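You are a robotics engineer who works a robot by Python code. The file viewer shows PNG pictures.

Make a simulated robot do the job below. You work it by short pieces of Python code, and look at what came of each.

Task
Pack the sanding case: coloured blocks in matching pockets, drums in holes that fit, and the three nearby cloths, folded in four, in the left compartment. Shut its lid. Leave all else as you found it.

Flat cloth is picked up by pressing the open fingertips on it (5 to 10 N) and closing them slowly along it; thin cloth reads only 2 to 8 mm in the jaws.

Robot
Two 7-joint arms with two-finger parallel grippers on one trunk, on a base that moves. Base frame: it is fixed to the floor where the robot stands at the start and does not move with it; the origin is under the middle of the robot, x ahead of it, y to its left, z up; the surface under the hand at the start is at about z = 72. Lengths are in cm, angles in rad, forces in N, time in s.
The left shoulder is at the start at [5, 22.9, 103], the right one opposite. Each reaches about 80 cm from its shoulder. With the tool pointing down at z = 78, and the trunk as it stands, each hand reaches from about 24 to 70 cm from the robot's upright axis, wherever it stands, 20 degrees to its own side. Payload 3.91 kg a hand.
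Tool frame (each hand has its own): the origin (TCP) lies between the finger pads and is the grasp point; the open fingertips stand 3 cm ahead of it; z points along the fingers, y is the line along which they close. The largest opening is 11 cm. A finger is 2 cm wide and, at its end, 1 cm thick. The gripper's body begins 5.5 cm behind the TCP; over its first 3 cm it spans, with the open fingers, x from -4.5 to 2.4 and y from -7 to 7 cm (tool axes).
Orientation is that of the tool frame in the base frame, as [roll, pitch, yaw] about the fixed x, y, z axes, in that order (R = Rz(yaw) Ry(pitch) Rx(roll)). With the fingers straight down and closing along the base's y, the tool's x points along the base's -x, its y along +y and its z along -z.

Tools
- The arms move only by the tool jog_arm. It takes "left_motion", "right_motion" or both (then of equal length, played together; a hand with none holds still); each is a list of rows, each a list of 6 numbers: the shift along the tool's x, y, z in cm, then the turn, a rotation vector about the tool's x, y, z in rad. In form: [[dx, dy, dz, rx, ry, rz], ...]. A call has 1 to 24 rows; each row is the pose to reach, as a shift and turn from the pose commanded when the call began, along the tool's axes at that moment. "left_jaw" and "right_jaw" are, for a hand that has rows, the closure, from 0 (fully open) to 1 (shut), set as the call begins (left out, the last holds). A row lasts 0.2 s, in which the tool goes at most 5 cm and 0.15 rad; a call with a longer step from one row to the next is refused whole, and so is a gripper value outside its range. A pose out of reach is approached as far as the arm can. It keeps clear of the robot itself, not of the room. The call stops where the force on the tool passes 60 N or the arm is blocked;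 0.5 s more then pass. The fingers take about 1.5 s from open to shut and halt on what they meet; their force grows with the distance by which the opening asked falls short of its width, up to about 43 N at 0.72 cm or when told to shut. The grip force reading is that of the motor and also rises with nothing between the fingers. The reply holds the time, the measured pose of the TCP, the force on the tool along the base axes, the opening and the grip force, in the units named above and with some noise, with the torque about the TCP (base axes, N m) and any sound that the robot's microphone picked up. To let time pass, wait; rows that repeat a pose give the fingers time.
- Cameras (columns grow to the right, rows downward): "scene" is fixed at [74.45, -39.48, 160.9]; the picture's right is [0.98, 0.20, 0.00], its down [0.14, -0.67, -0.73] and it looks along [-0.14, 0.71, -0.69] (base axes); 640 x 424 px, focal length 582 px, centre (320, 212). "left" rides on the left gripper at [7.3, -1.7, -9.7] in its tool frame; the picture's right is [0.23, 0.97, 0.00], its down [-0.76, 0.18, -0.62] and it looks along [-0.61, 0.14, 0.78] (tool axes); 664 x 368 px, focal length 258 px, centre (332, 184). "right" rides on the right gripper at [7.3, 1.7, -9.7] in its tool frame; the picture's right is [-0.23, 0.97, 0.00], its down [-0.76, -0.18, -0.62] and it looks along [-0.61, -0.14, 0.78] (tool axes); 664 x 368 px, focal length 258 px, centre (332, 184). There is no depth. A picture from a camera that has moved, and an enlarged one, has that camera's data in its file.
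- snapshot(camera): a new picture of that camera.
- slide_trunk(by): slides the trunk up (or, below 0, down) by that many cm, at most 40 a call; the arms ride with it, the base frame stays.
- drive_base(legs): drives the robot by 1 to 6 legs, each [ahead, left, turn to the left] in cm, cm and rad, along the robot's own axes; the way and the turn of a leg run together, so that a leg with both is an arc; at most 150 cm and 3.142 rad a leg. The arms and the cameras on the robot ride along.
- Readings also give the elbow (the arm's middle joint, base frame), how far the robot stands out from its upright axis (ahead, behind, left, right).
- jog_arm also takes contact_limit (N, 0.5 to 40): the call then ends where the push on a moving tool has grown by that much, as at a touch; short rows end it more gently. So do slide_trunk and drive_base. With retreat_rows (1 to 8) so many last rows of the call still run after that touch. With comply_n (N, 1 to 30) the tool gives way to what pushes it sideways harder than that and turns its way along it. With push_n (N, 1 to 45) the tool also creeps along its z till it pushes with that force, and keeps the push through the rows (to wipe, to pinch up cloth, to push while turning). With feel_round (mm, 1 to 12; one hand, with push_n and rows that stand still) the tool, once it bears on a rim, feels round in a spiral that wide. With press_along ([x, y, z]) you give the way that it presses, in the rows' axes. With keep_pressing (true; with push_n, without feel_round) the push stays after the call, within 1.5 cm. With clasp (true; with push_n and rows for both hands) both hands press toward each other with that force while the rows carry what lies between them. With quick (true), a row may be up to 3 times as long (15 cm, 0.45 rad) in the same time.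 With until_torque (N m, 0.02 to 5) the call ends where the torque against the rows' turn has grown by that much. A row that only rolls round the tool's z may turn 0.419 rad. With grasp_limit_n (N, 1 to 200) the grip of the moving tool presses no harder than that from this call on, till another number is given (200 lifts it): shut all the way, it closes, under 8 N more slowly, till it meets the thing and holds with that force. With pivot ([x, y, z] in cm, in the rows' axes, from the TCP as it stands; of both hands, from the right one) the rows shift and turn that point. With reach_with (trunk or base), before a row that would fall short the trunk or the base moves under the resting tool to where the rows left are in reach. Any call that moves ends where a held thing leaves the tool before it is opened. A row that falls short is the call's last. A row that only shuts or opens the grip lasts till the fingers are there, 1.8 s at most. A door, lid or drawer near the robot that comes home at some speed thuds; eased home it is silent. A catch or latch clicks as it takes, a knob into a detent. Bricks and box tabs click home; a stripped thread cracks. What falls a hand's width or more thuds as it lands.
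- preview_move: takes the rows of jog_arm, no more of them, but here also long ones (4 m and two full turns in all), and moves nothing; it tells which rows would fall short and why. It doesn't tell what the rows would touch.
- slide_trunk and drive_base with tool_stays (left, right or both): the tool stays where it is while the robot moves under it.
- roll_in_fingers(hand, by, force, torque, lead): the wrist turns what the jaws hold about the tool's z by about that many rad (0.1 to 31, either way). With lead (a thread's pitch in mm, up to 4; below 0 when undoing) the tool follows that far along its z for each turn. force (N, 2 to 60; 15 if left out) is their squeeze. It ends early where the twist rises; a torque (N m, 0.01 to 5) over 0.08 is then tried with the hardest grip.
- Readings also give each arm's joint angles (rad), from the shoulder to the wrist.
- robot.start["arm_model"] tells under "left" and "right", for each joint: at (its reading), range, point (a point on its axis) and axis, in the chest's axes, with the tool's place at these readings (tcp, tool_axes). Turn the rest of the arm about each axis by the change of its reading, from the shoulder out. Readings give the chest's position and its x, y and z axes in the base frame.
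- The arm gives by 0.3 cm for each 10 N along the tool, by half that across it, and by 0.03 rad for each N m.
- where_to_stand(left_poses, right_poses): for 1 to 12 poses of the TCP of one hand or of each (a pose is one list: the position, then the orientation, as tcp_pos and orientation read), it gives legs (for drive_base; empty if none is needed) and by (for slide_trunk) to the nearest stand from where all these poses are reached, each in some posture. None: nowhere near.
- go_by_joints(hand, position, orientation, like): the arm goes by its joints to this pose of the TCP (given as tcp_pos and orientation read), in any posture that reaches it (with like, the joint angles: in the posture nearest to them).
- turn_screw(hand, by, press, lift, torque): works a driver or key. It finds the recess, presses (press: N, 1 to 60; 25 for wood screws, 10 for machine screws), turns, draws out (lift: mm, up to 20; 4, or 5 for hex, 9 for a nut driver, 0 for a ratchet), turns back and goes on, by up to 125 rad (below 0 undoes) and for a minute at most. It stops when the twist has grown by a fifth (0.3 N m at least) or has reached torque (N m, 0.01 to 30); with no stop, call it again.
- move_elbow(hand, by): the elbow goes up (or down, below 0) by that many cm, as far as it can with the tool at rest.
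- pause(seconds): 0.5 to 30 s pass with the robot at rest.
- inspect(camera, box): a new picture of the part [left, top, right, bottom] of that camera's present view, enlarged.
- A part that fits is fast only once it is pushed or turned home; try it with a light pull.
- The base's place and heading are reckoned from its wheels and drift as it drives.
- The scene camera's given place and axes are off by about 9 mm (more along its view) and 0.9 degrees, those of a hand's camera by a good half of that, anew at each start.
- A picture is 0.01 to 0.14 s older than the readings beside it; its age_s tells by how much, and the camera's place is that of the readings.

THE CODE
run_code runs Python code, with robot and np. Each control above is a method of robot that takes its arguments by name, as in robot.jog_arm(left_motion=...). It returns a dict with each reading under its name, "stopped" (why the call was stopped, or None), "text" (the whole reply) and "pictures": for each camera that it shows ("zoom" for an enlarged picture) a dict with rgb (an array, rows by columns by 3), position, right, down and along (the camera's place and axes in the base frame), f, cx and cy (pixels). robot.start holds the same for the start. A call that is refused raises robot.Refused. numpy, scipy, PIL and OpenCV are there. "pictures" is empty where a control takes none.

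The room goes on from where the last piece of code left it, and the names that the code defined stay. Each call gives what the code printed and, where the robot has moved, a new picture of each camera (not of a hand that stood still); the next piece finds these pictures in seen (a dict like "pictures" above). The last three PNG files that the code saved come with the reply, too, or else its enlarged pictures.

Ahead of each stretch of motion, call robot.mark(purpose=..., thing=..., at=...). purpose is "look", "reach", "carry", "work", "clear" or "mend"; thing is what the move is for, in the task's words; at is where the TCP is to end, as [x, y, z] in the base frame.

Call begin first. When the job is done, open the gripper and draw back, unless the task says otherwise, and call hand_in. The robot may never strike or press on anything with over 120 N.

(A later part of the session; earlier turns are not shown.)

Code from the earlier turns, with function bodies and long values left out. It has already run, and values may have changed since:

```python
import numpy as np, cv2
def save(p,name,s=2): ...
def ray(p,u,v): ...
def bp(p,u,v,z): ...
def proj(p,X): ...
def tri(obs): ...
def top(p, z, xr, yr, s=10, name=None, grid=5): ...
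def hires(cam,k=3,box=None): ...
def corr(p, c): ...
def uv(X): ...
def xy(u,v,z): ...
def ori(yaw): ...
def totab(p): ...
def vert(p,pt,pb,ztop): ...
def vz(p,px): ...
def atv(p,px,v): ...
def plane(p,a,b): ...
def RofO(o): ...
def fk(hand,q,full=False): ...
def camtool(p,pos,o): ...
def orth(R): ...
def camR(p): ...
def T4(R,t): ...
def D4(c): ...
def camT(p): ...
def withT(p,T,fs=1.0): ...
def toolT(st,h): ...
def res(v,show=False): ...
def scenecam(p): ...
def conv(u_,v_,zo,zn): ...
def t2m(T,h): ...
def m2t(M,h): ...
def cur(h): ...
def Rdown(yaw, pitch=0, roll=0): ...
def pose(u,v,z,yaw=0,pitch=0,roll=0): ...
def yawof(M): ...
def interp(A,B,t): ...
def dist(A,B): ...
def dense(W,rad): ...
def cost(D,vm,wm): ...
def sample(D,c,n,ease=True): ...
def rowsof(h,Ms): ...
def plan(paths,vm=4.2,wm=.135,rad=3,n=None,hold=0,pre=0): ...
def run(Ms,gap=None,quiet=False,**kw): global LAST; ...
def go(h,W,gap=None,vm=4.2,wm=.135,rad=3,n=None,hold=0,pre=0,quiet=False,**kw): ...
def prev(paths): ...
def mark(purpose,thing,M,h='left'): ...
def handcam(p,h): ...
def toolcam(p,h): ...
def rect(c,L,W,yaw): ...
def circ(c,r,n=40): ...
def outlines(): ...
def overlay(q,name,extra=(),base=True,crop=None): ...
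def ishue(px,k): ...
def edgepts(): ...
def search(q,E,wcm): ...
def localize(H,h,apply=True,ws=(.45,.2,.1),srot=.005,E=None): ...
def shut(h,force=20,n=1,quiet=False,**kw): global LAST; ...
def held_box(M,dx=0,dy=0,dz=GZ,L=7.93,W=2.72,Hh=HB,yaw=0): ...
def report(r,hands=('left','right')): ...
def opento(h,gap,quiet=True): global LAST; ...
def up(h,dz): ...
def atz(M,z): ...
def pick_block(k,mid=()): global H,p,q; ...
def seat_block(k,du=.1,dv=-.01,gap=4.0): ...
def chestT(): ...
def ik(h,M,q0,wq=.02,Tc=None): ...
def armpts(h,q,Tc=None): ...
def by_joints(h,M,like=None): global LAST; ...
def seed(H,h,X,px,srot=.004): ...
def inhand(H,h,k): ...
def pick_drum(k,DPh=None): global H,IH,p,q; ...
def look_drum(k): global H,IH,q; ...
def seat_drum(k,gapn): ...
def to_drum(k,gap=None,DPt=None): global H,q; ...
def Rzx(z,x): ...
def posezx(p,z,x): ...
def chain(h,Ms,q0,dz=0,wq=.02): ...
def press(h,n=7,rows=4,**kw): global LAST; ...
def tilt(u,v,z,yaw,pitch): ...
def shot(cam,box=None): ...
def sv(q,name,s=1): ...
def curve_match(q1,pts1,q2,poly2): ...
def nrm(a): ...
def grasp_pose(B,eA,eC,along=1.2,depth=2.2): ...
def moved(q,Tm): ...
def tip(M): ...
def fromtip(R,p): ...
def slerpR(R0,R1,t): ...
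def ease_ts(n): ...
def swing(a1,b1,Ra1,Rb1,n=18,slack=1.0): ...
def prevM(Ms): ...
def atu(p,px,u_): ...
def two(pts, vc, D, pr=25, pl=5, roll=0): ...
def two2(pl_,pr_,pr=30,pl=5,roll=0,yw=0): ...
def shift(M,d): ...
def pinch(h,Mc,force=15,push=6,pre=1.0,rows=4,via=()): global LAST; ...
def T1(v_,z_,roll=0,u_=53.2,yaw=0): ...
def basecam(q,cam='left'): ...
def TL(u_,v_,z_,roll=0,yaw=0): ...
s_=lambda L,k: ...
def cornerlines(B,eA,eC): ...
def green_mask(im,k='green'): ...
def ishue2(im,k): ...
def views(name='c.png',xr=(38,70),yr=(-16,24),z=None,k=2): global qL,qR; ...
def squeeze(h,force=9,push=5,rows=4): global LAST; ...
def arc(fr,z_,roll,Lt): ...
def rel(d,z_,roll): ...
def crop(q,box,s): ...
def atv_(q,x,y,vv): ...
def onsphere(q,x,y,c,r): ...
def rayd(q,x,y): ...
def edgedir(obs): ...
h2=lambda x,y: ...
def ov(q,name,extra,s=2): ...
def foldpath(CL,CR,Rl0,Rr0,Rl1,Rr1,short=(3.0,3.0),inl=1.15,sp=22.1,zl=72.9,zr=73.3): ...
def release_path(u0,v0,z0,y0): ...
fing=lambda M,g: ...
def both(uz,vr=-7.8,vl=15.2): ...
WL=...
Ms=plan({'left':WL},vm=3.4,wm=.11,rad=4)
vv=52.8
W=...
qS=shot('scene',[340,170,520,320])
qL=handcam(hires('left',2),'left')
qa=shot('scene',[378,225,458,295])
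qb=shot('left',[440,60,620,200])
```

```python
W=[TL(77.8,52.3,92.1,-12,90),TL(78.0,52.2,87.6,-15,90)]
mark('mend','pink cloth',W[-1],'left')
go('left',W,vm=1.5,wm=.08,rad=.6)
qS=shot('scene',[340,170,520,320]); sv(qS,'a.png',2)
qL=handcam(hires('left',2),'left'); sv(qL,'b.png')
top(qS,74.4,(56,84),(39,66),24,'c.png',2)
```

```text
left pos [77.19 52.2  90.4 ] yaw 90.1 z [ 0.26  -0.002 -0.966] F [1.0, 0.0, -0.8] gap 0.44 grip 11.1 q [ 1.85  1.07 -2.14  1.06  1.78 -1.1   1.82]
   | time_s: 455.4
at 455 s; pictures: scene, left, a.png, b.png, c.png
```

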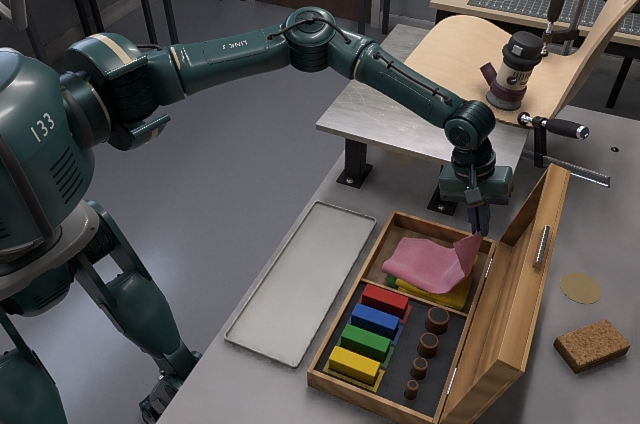

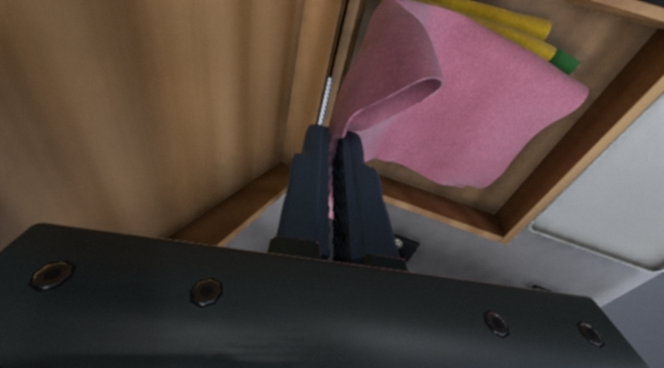

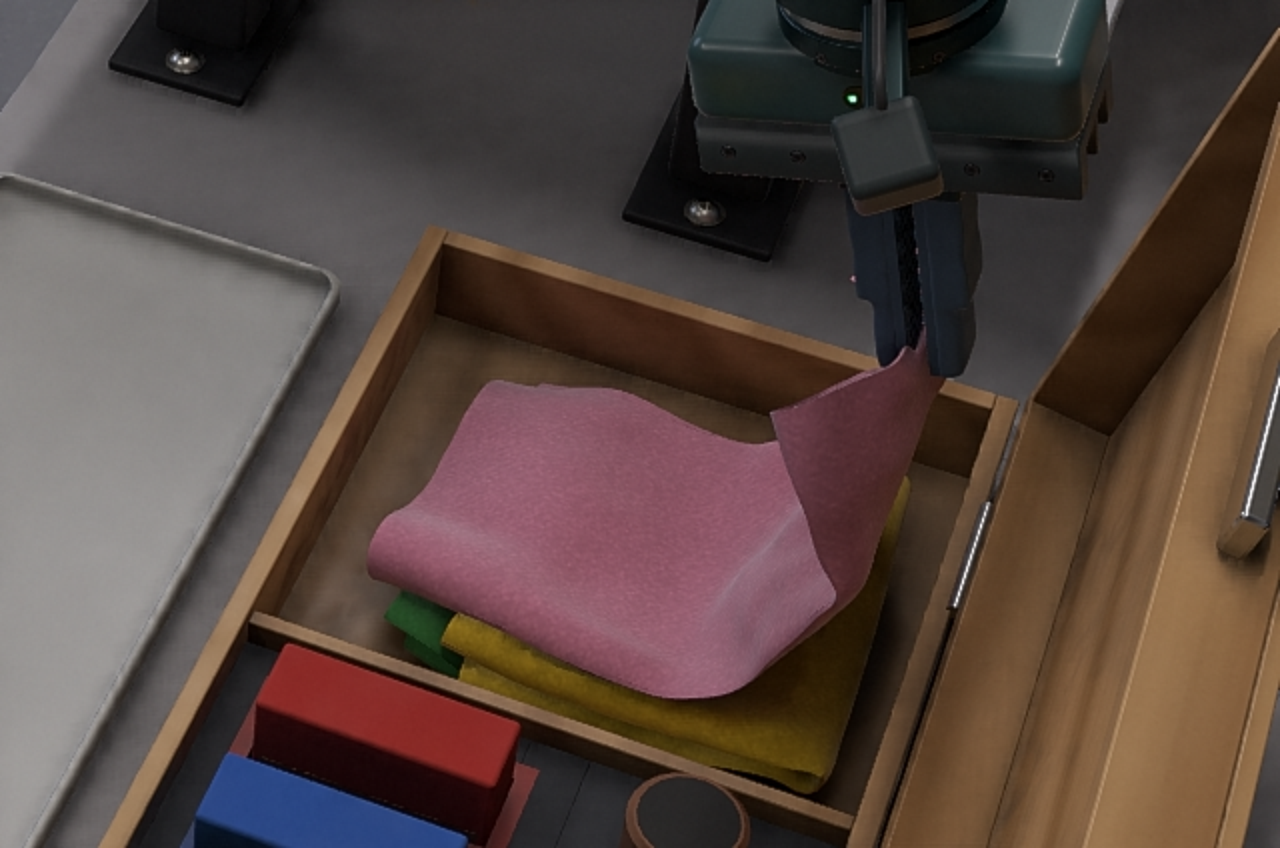

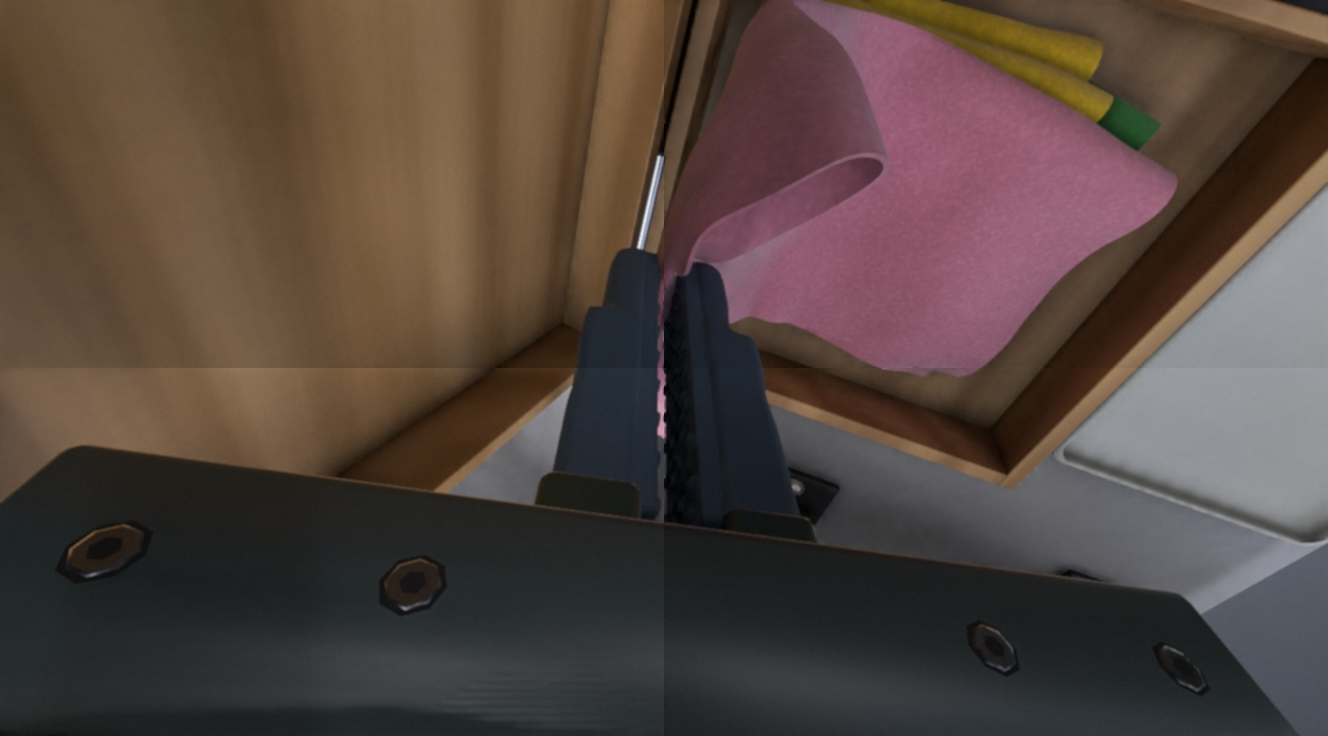

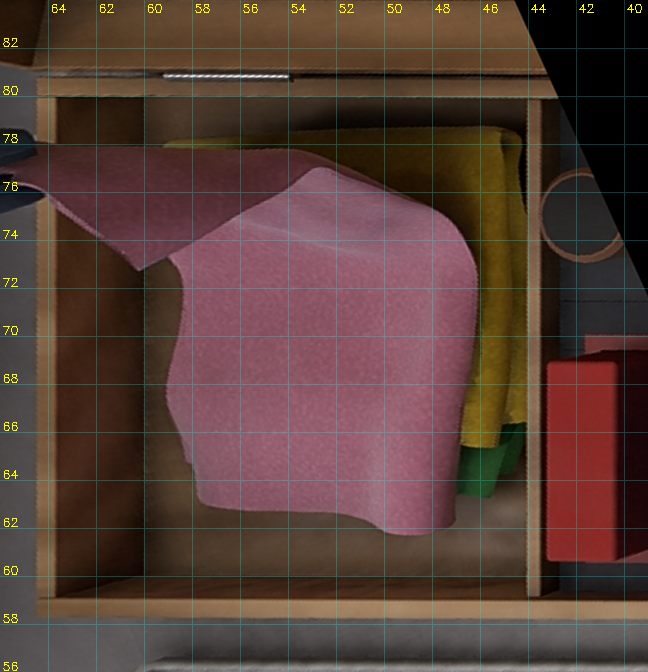

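```python
W=[TL(78.2,52.1,94.2,-12,90),TL(78.0,52.1,88.2,-15,90)]
go('left',W,vm=1.6,wm=.08,rad=.5)
qS=shot('scene',[340,170,520,320]); sv(qS,'a.png',2)
qL=handcam(hires('left',2),'left'); sv(qL,'b.png')
top(qS,74.4,(56,84),(39,66),24,'c.png',2)
```

```text
left pos [77.27 52.13 91.16] yaw 89.9 z [ 0.256  0.003 -0.967] F [0.7, 0.3, -1.0] gap 0.44 grip 11.4 q [ 1.86  1.07 -2.14  1.06  1.77 -1.12  1.82]
   | time_s: 457.7
at 458 s; pictures: scene, left, a.png, b.png, c.png
```

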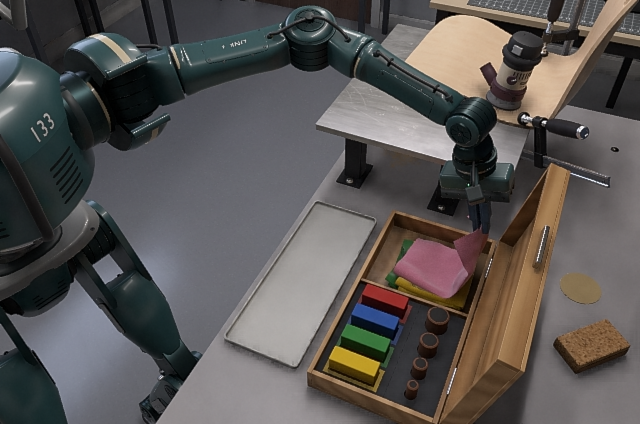

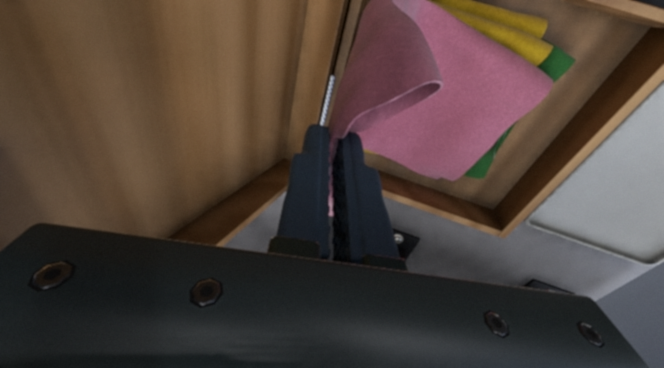

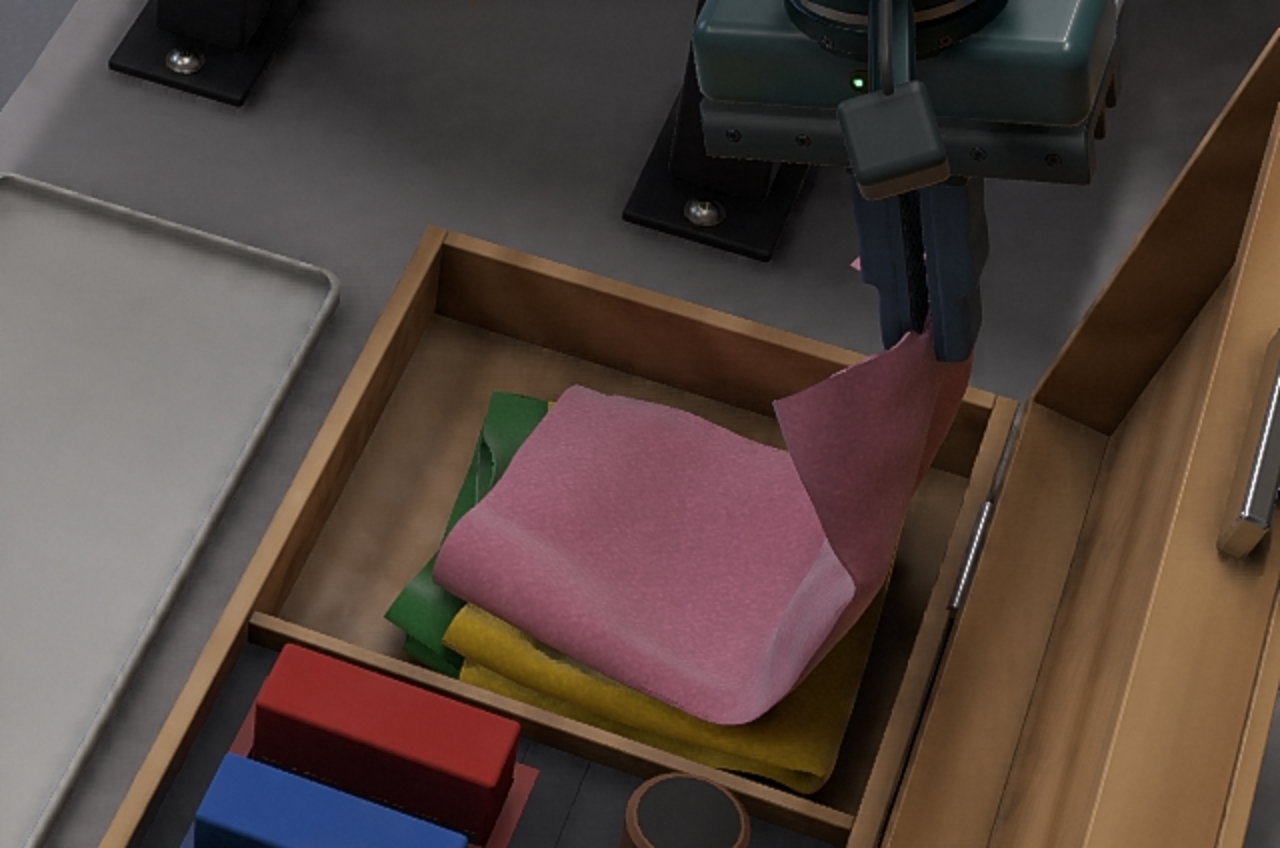

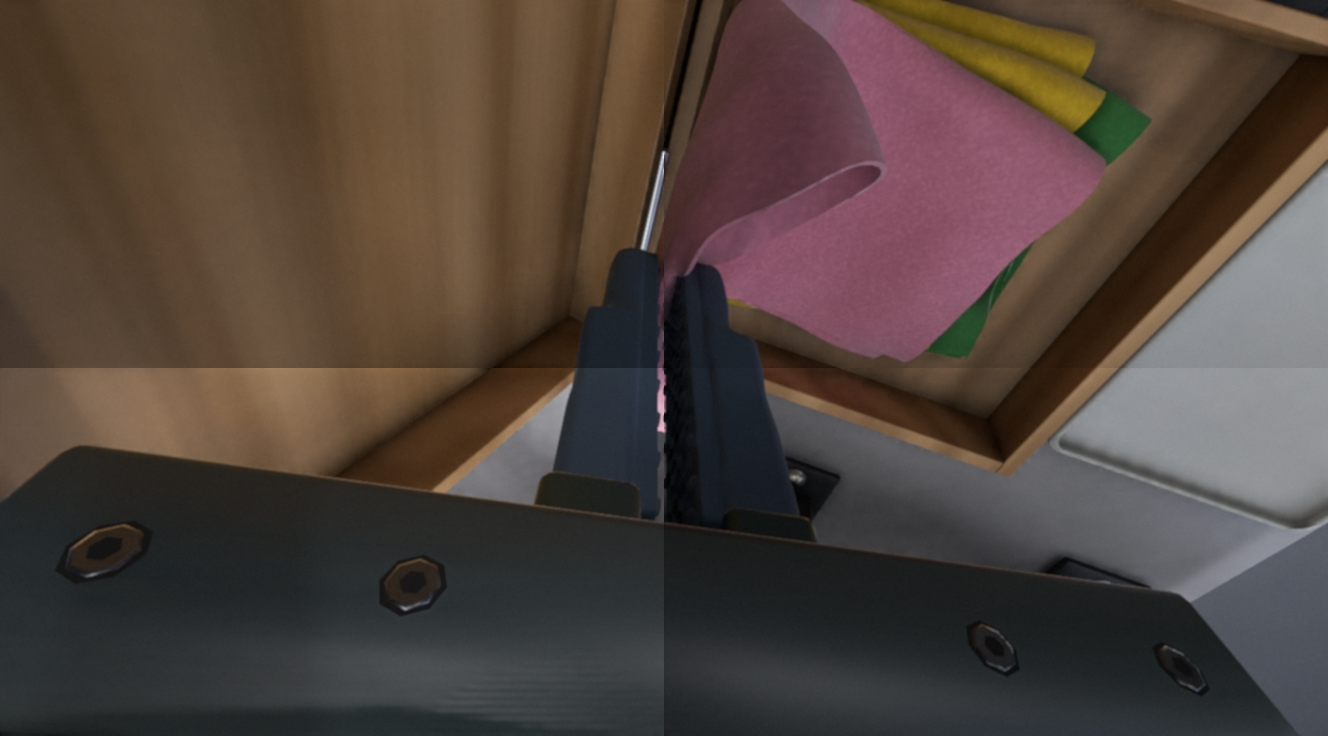

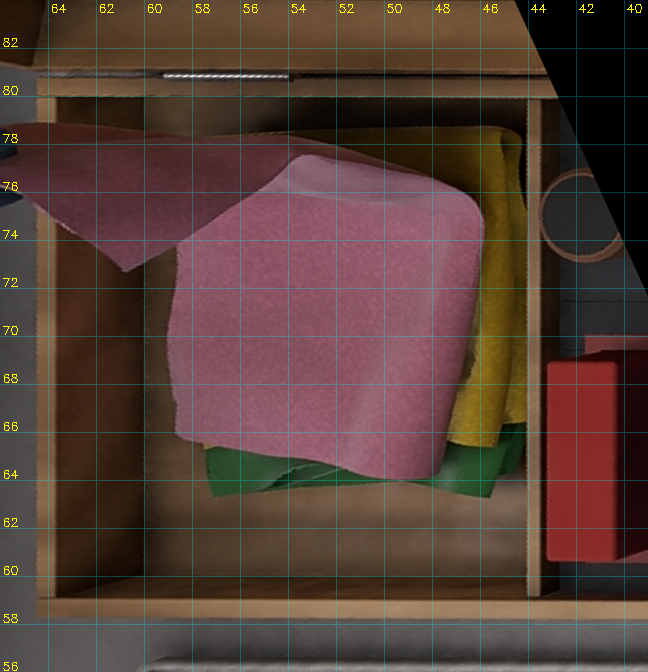

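```python
W=[TL(75.4,52.3,85.6,-17,89),TL(71.6,52.5,82.5,-20,87),TL(68.7,52.8,78.9,-20,85),TL(67.2,53.0,75.7,-20,84)]
mark('work','pink cloth',W[-1],'left')
go('left',W,vm=2.2,wm=.08,rad=2.0)
qS=shot('scene',[340,170,520,320]); sv(qS,'a.png',2)
qL=handcam(hires('left',2),'left'); sv(qL,'b.png')
```

```text
left pos [66.15 53.05 78.5 ] yaw 84.2 z [ 0.344 -0.033 -0.938] F [1.1, 0.5, -0.6] gap 0.44 grip 11.5 q [ 1.67  1.42 -2.17  1.59  1.39 -0.75  2.05]
   | time_s: 460.0
at 460 s; pictures: scene, left, a.png, b.png
```

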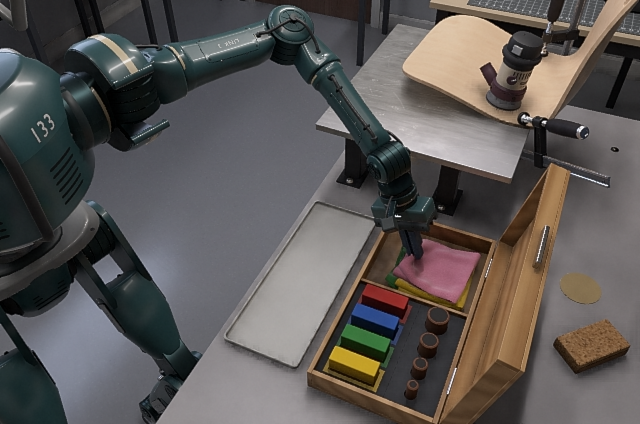

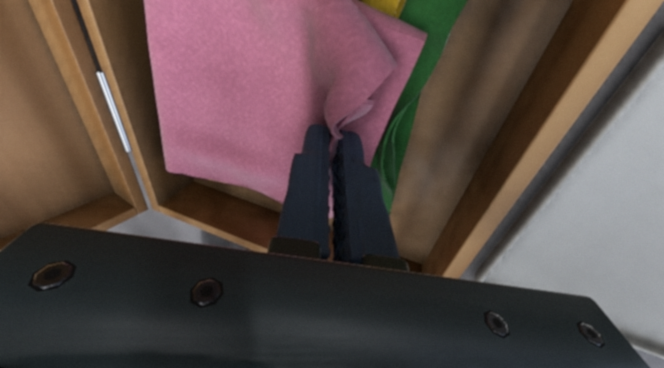

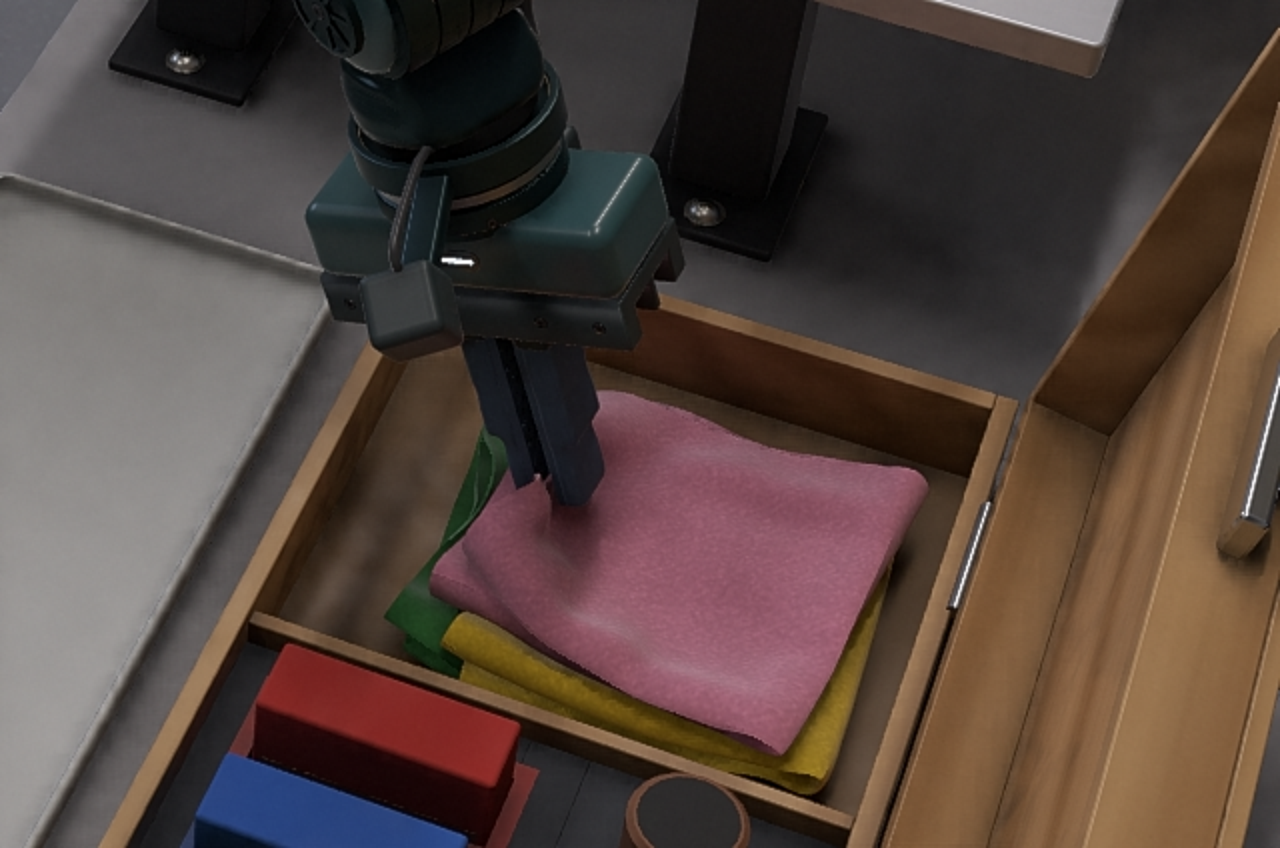

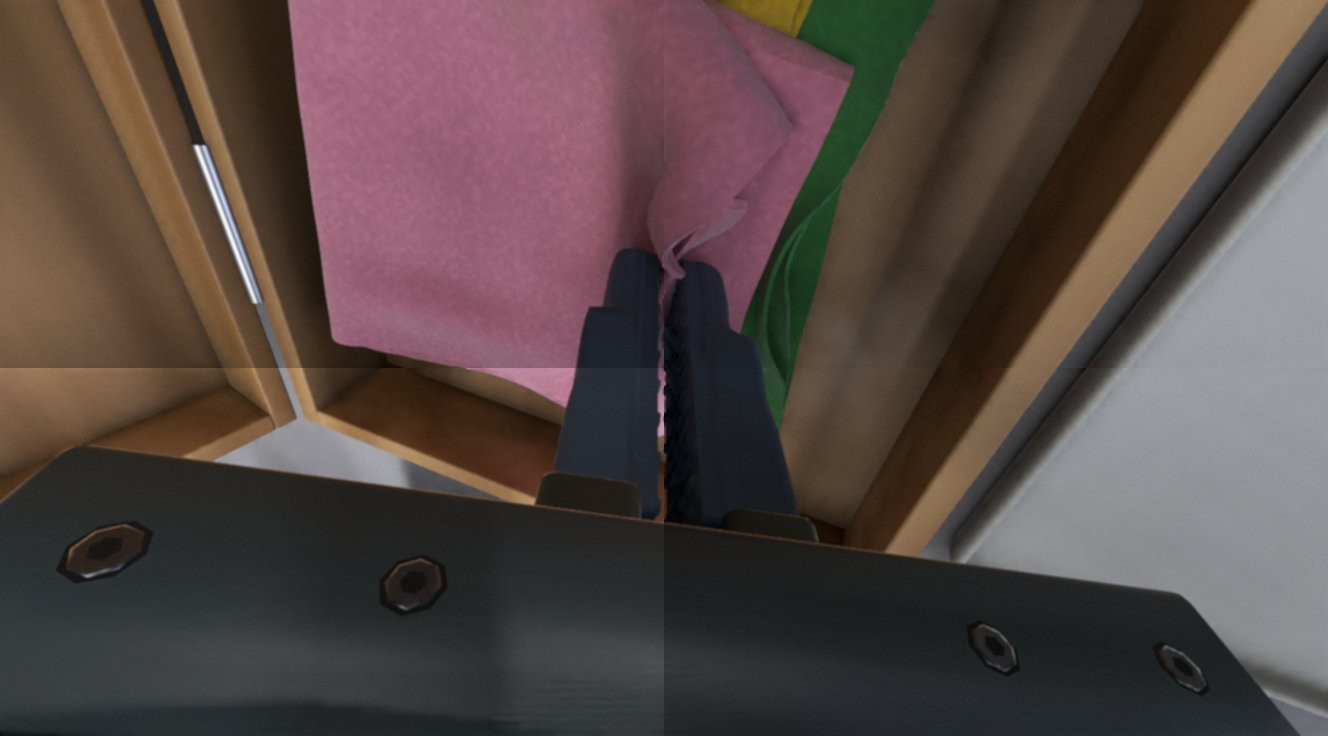

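```python
Wr=[TL(66.9,52.9,75.7,-20,84),TL(66.6,52.7,75.7,-20,84)]
run({'left':Wr},quiet=True)
Wr=release_path(66.6,52.7,75.7,84)[:7]+[TL(64.2,52,83.3,-10,76),TL(64.4,51,86,-9,69),TL(64.8,49.8,88,-8,62),TL(65.2,48.8,89.2,-7,57)]
mark('clear','pink cloth',Wr[-1],'left')
run({'left':Wr},gap={'left':3.6})
qS=shot('scene',[340,170,520,320]); sv(qS,'a.png',2)
qL=handcam(hires('left',2),'left'); sv(qL,'b.png')
top(qL,75.2,(56,84),(39,66),24,'c.png',2)
```

```text
left pos [64.87 48.92 92.24] yaw 56.8 z [ 0.104 -0.07  -0.992] F [0.4, -0.1, -0.6] gap 3.64 grip 0.0 q [ 1.87  1.39 -1.92  1.61  1.63 -1.39  1.5 ]
   | time_s: 463.3
at 463 s; pictures: scene, left, a.png, b.png, c.png
```

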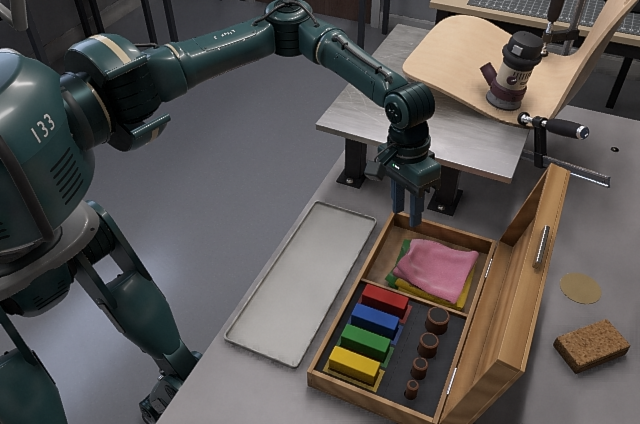

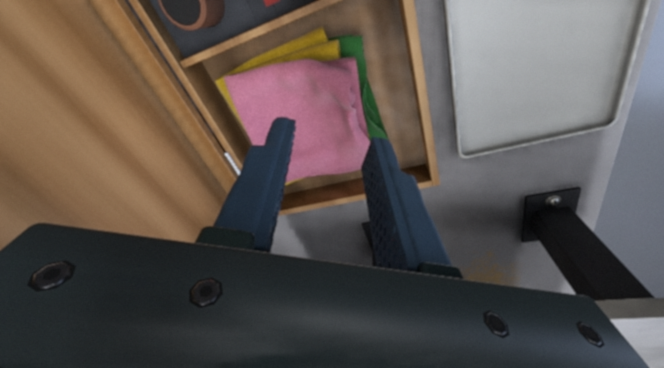

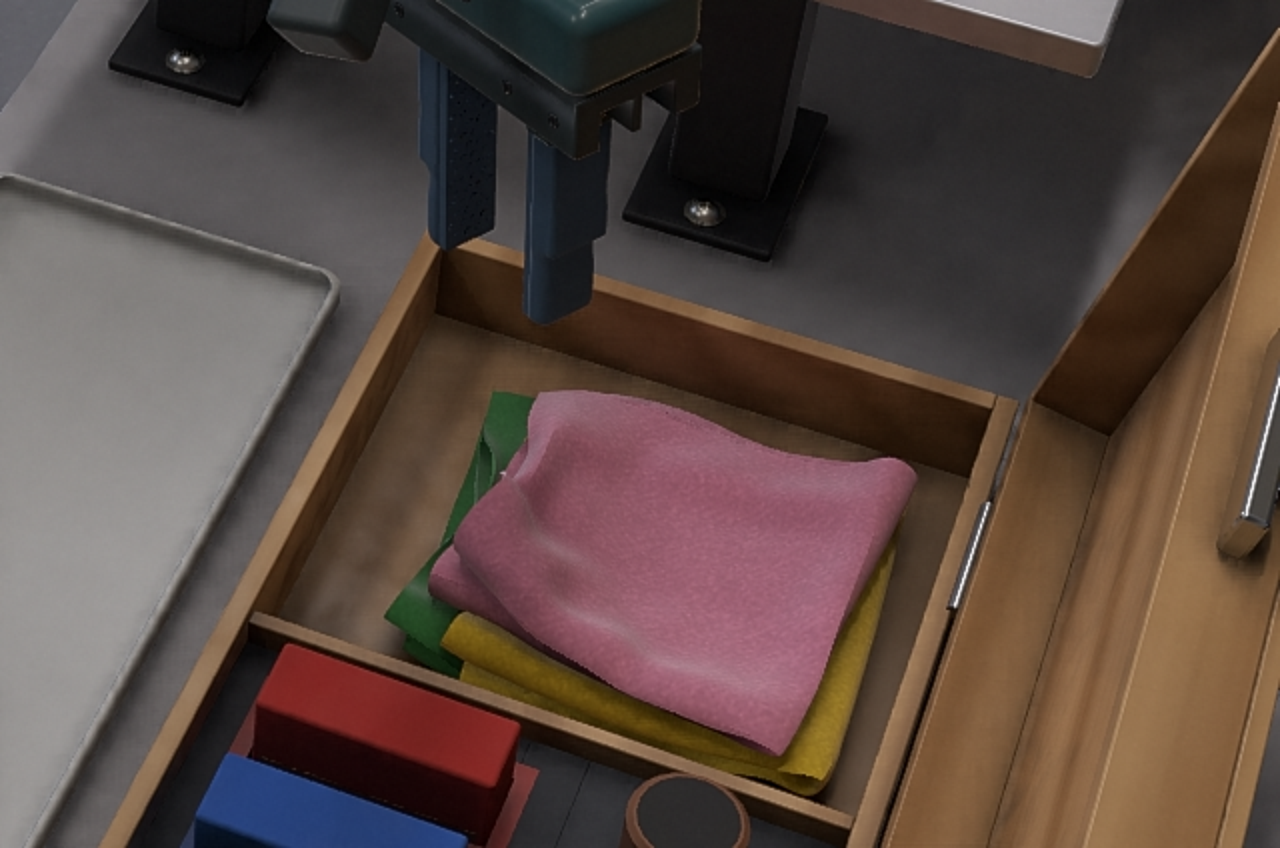

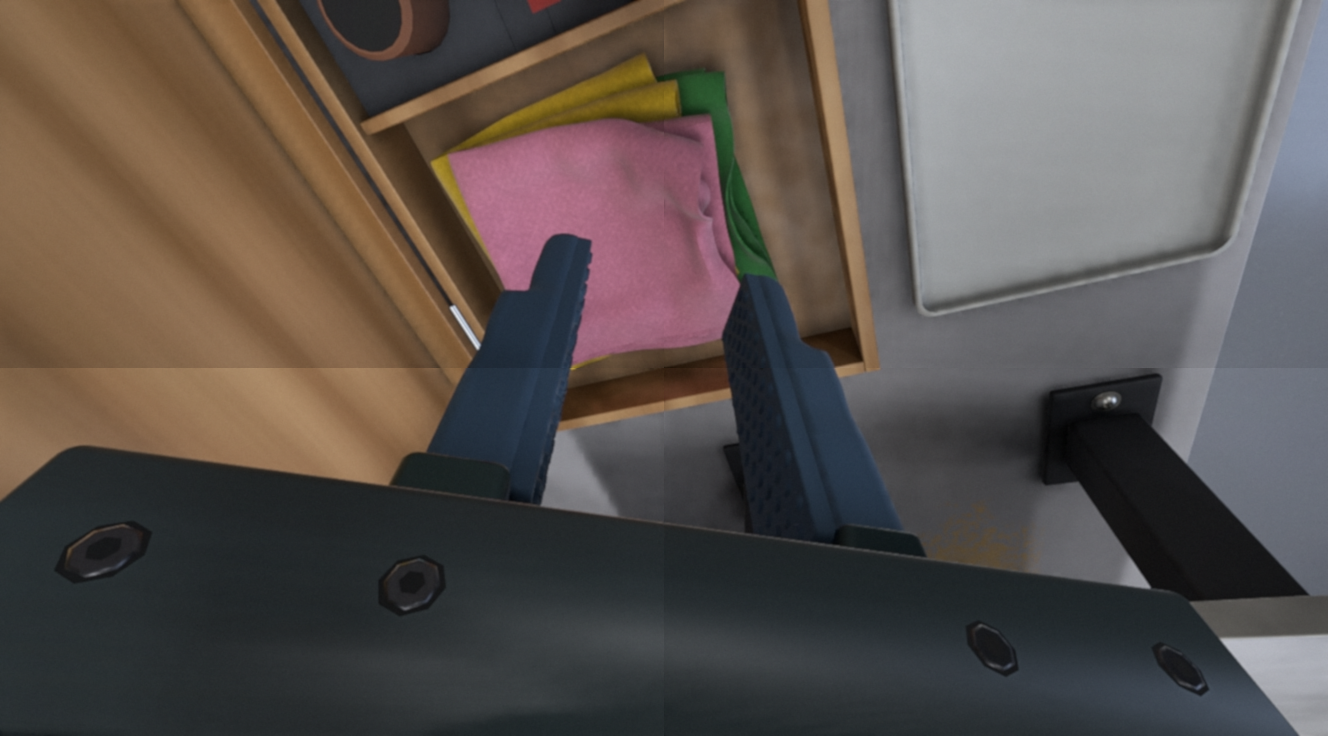

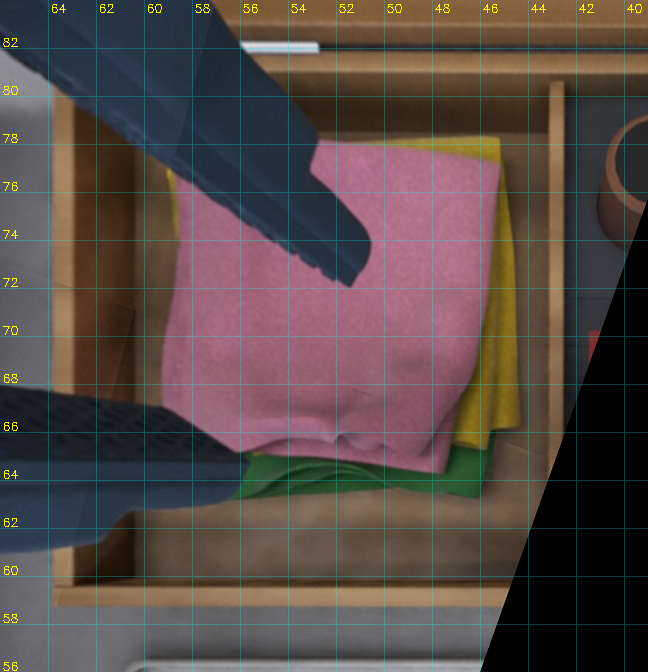

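```python
qa=shot('scene',[380,225,490,310]); sv(qa,'a.png',2)
qH=shot('scene',[510,210,575,280]); sv(qH,'b.png',2)
qb=shot('left',[280,30,400,160]); sv(qb,'c.png',2)
print('fold corner',tri([(qS,780/2,755/2),(qL,449,153)]))
for z_ in (97.5,98.5,99.5): print(z_,np.round(bp(shot('scene'),547,226.5,z_),1),np.round(bp(shot('scene'),537,268,z_),1))
```

```text
fold corner (array([77.102, 45.07 , 74.959]), [0.08036310355661407, 0.08036310355661246])
97.5 [87.3 47.1 97.5] [87.3 38.  97.5]
98.5 [87.2 46.  98.5] [87.2 37.  98.5]
99.5 [87.1 44.9 99.5] [87.1 36.  99.5]
at 463 s; pictures: a.png, b.png, c.png
```

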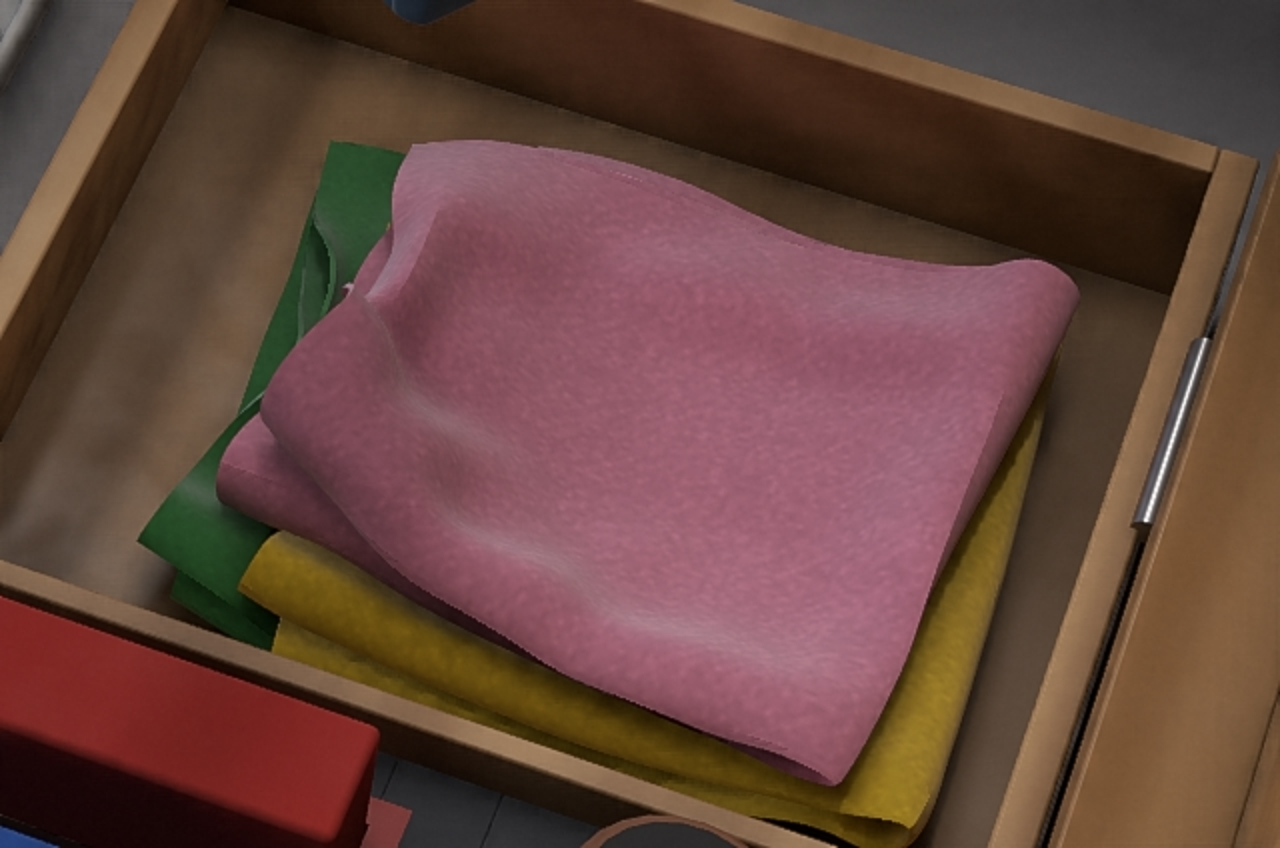

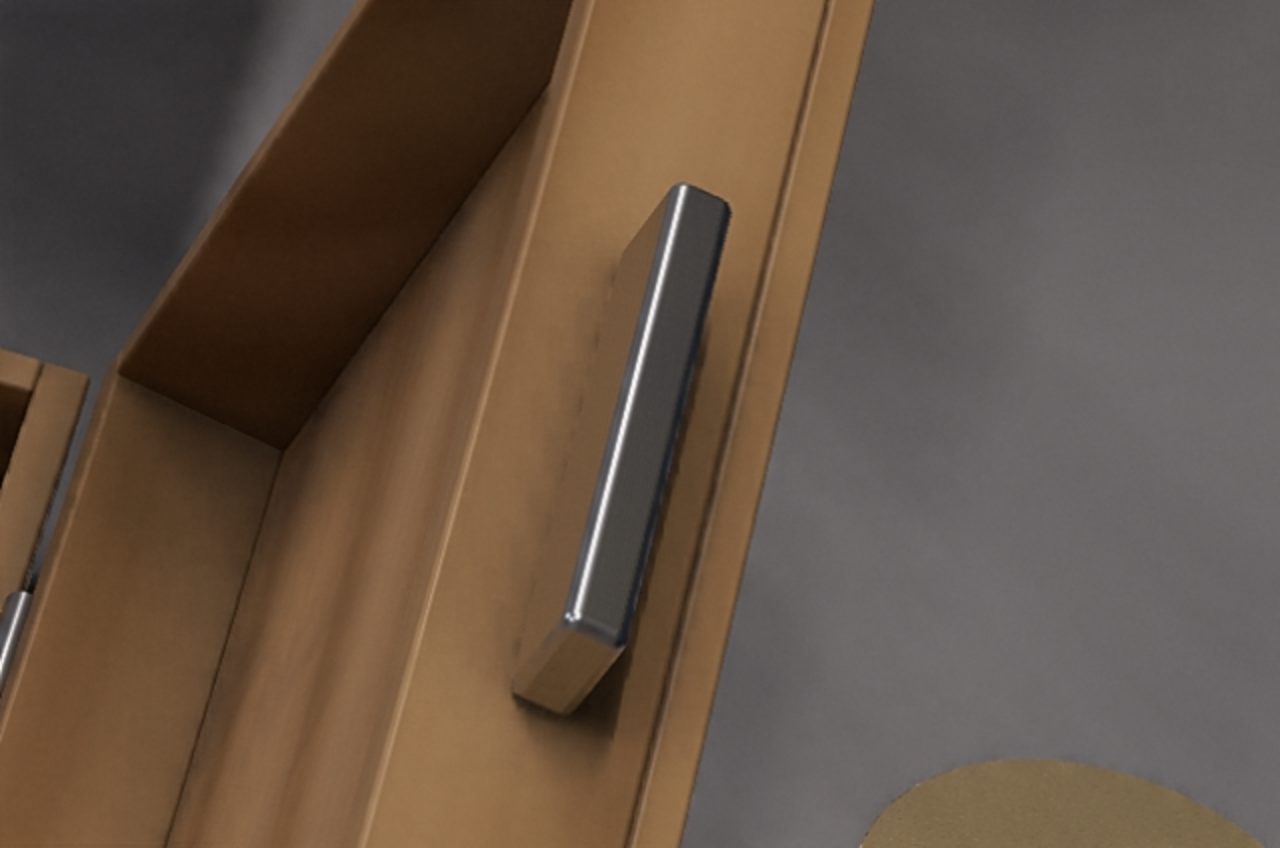

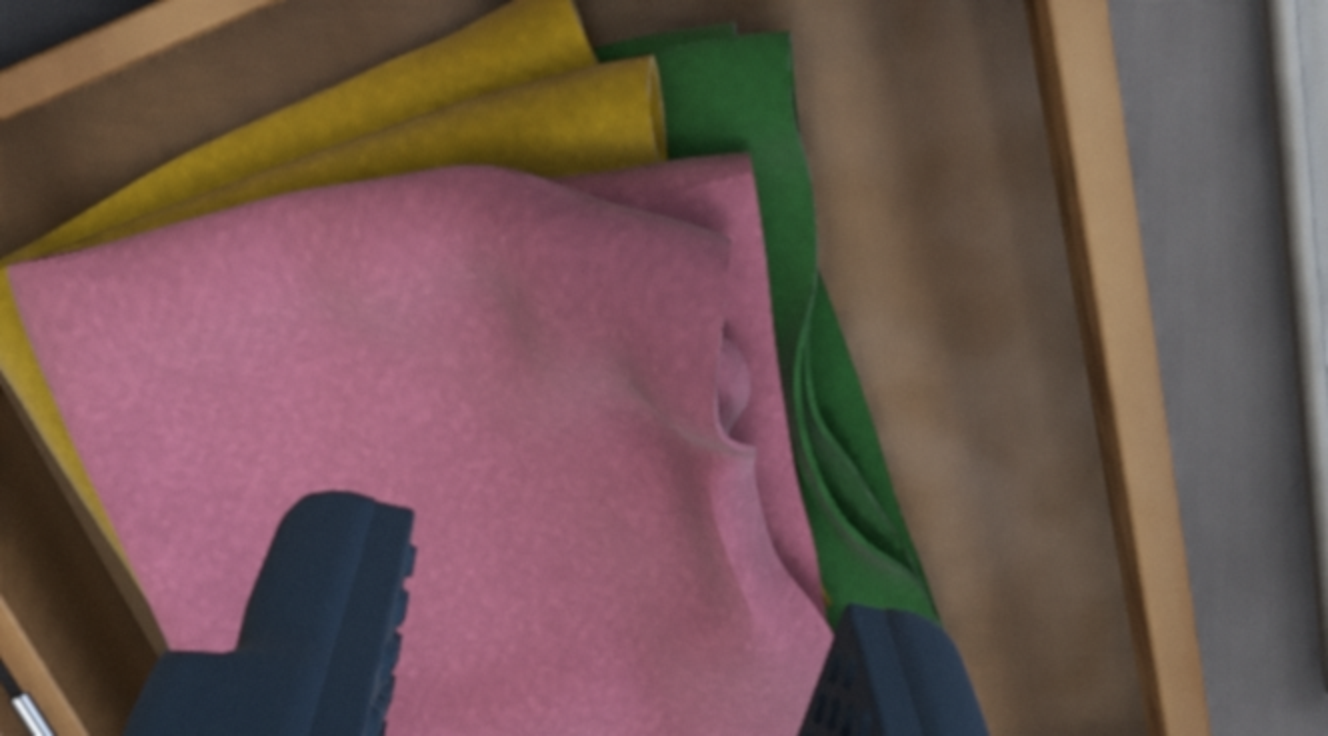

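```python
for z_ in (98,98.5,99,99.5,100):
    a=bp(qH,706/2,195/2,z_);b=bp(qH,597/2,631/2,z_);print(z_,np.round(a,2),np.round(b,2),'mid v %.2f len %.2f'%((a[1]+b[1])/2,a[1]-b[1]))
qF=scenecam(hires('scene',2))
def P(x,y,vv): return np.round(atv_(qF,x,y,vv),2)
print('lid near side v=20.7: rim top',P(1000,718,20.7),'outer top',P(1050,744,20.7))
print('lid far side v=63: rim top',P(1101,327,63),'outer top',P(1141,343,63))
for vv in (37.5,38,38.5):
    print(vv,[np.round(atv_(qH,x/2,y/2,vv),2) for x,y in ((570,618),(627,645),(513,694),(566,715))])
qh=shot('scene',[425,355,475,424]); sv(qh,'a.png',2)
qh2=shot('scene',[470,235,515,285]); sv(qh2,'b.png',2)
qh3=shot('scene',[480,335,545,395]); sv(qh3,'c.png',2)
```

```text
98 [87.38 46.69 98.  ] [87.33 38.72 98.  ] mid v 42.71 len 7.97
98.5 [87.33 46.13 98.5 ] [87.29 38.23 98.5 ] mid v 42.18 len 7.90
99 [87.28 45.57 99.  ] [87.24 37.73 99.  ] mid v 41.65 len 7.84
99.5 [87.24 45.01 99.5 ] [87.19 37.23 99.5 ] mid v 41.12 len 7.78
100 [ 87.19  44.45 100.  ] [ 87.15  36.74 100.  ] mid v 40.59 len 7.72
lid near side v=20.7: rim top [85.58 20.7  97.75] outer top [88.84 20.7  96.95]
lid far side v=63: rim top [85.46 63.   97.47] outer top [88.95 63.   96.87]
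37.5 [array([86.89, 37.5 , 99.31]), array([87.58, 37.5 , 99.15]), array([86.61, 37.5 , 97.81]), array([87.24, 37.5 , 97.74])]
38 [array([86.94, 38.  , 98.8 ]), array([87.63, 38.  , 98.65]), array([86.65, 38.  , 97.3 ]), array([87.29, 38.  , 97.22])]
38.5 [array([86.98, 38.5 , 98.3 ]), array([87.68, 38.5 , 98.15]), array([86.69, 38.5 , 96.78]), array([87.33, 38.5 , 96.71])]
at 463 s; pictures: a.png, b.png, c.png
```

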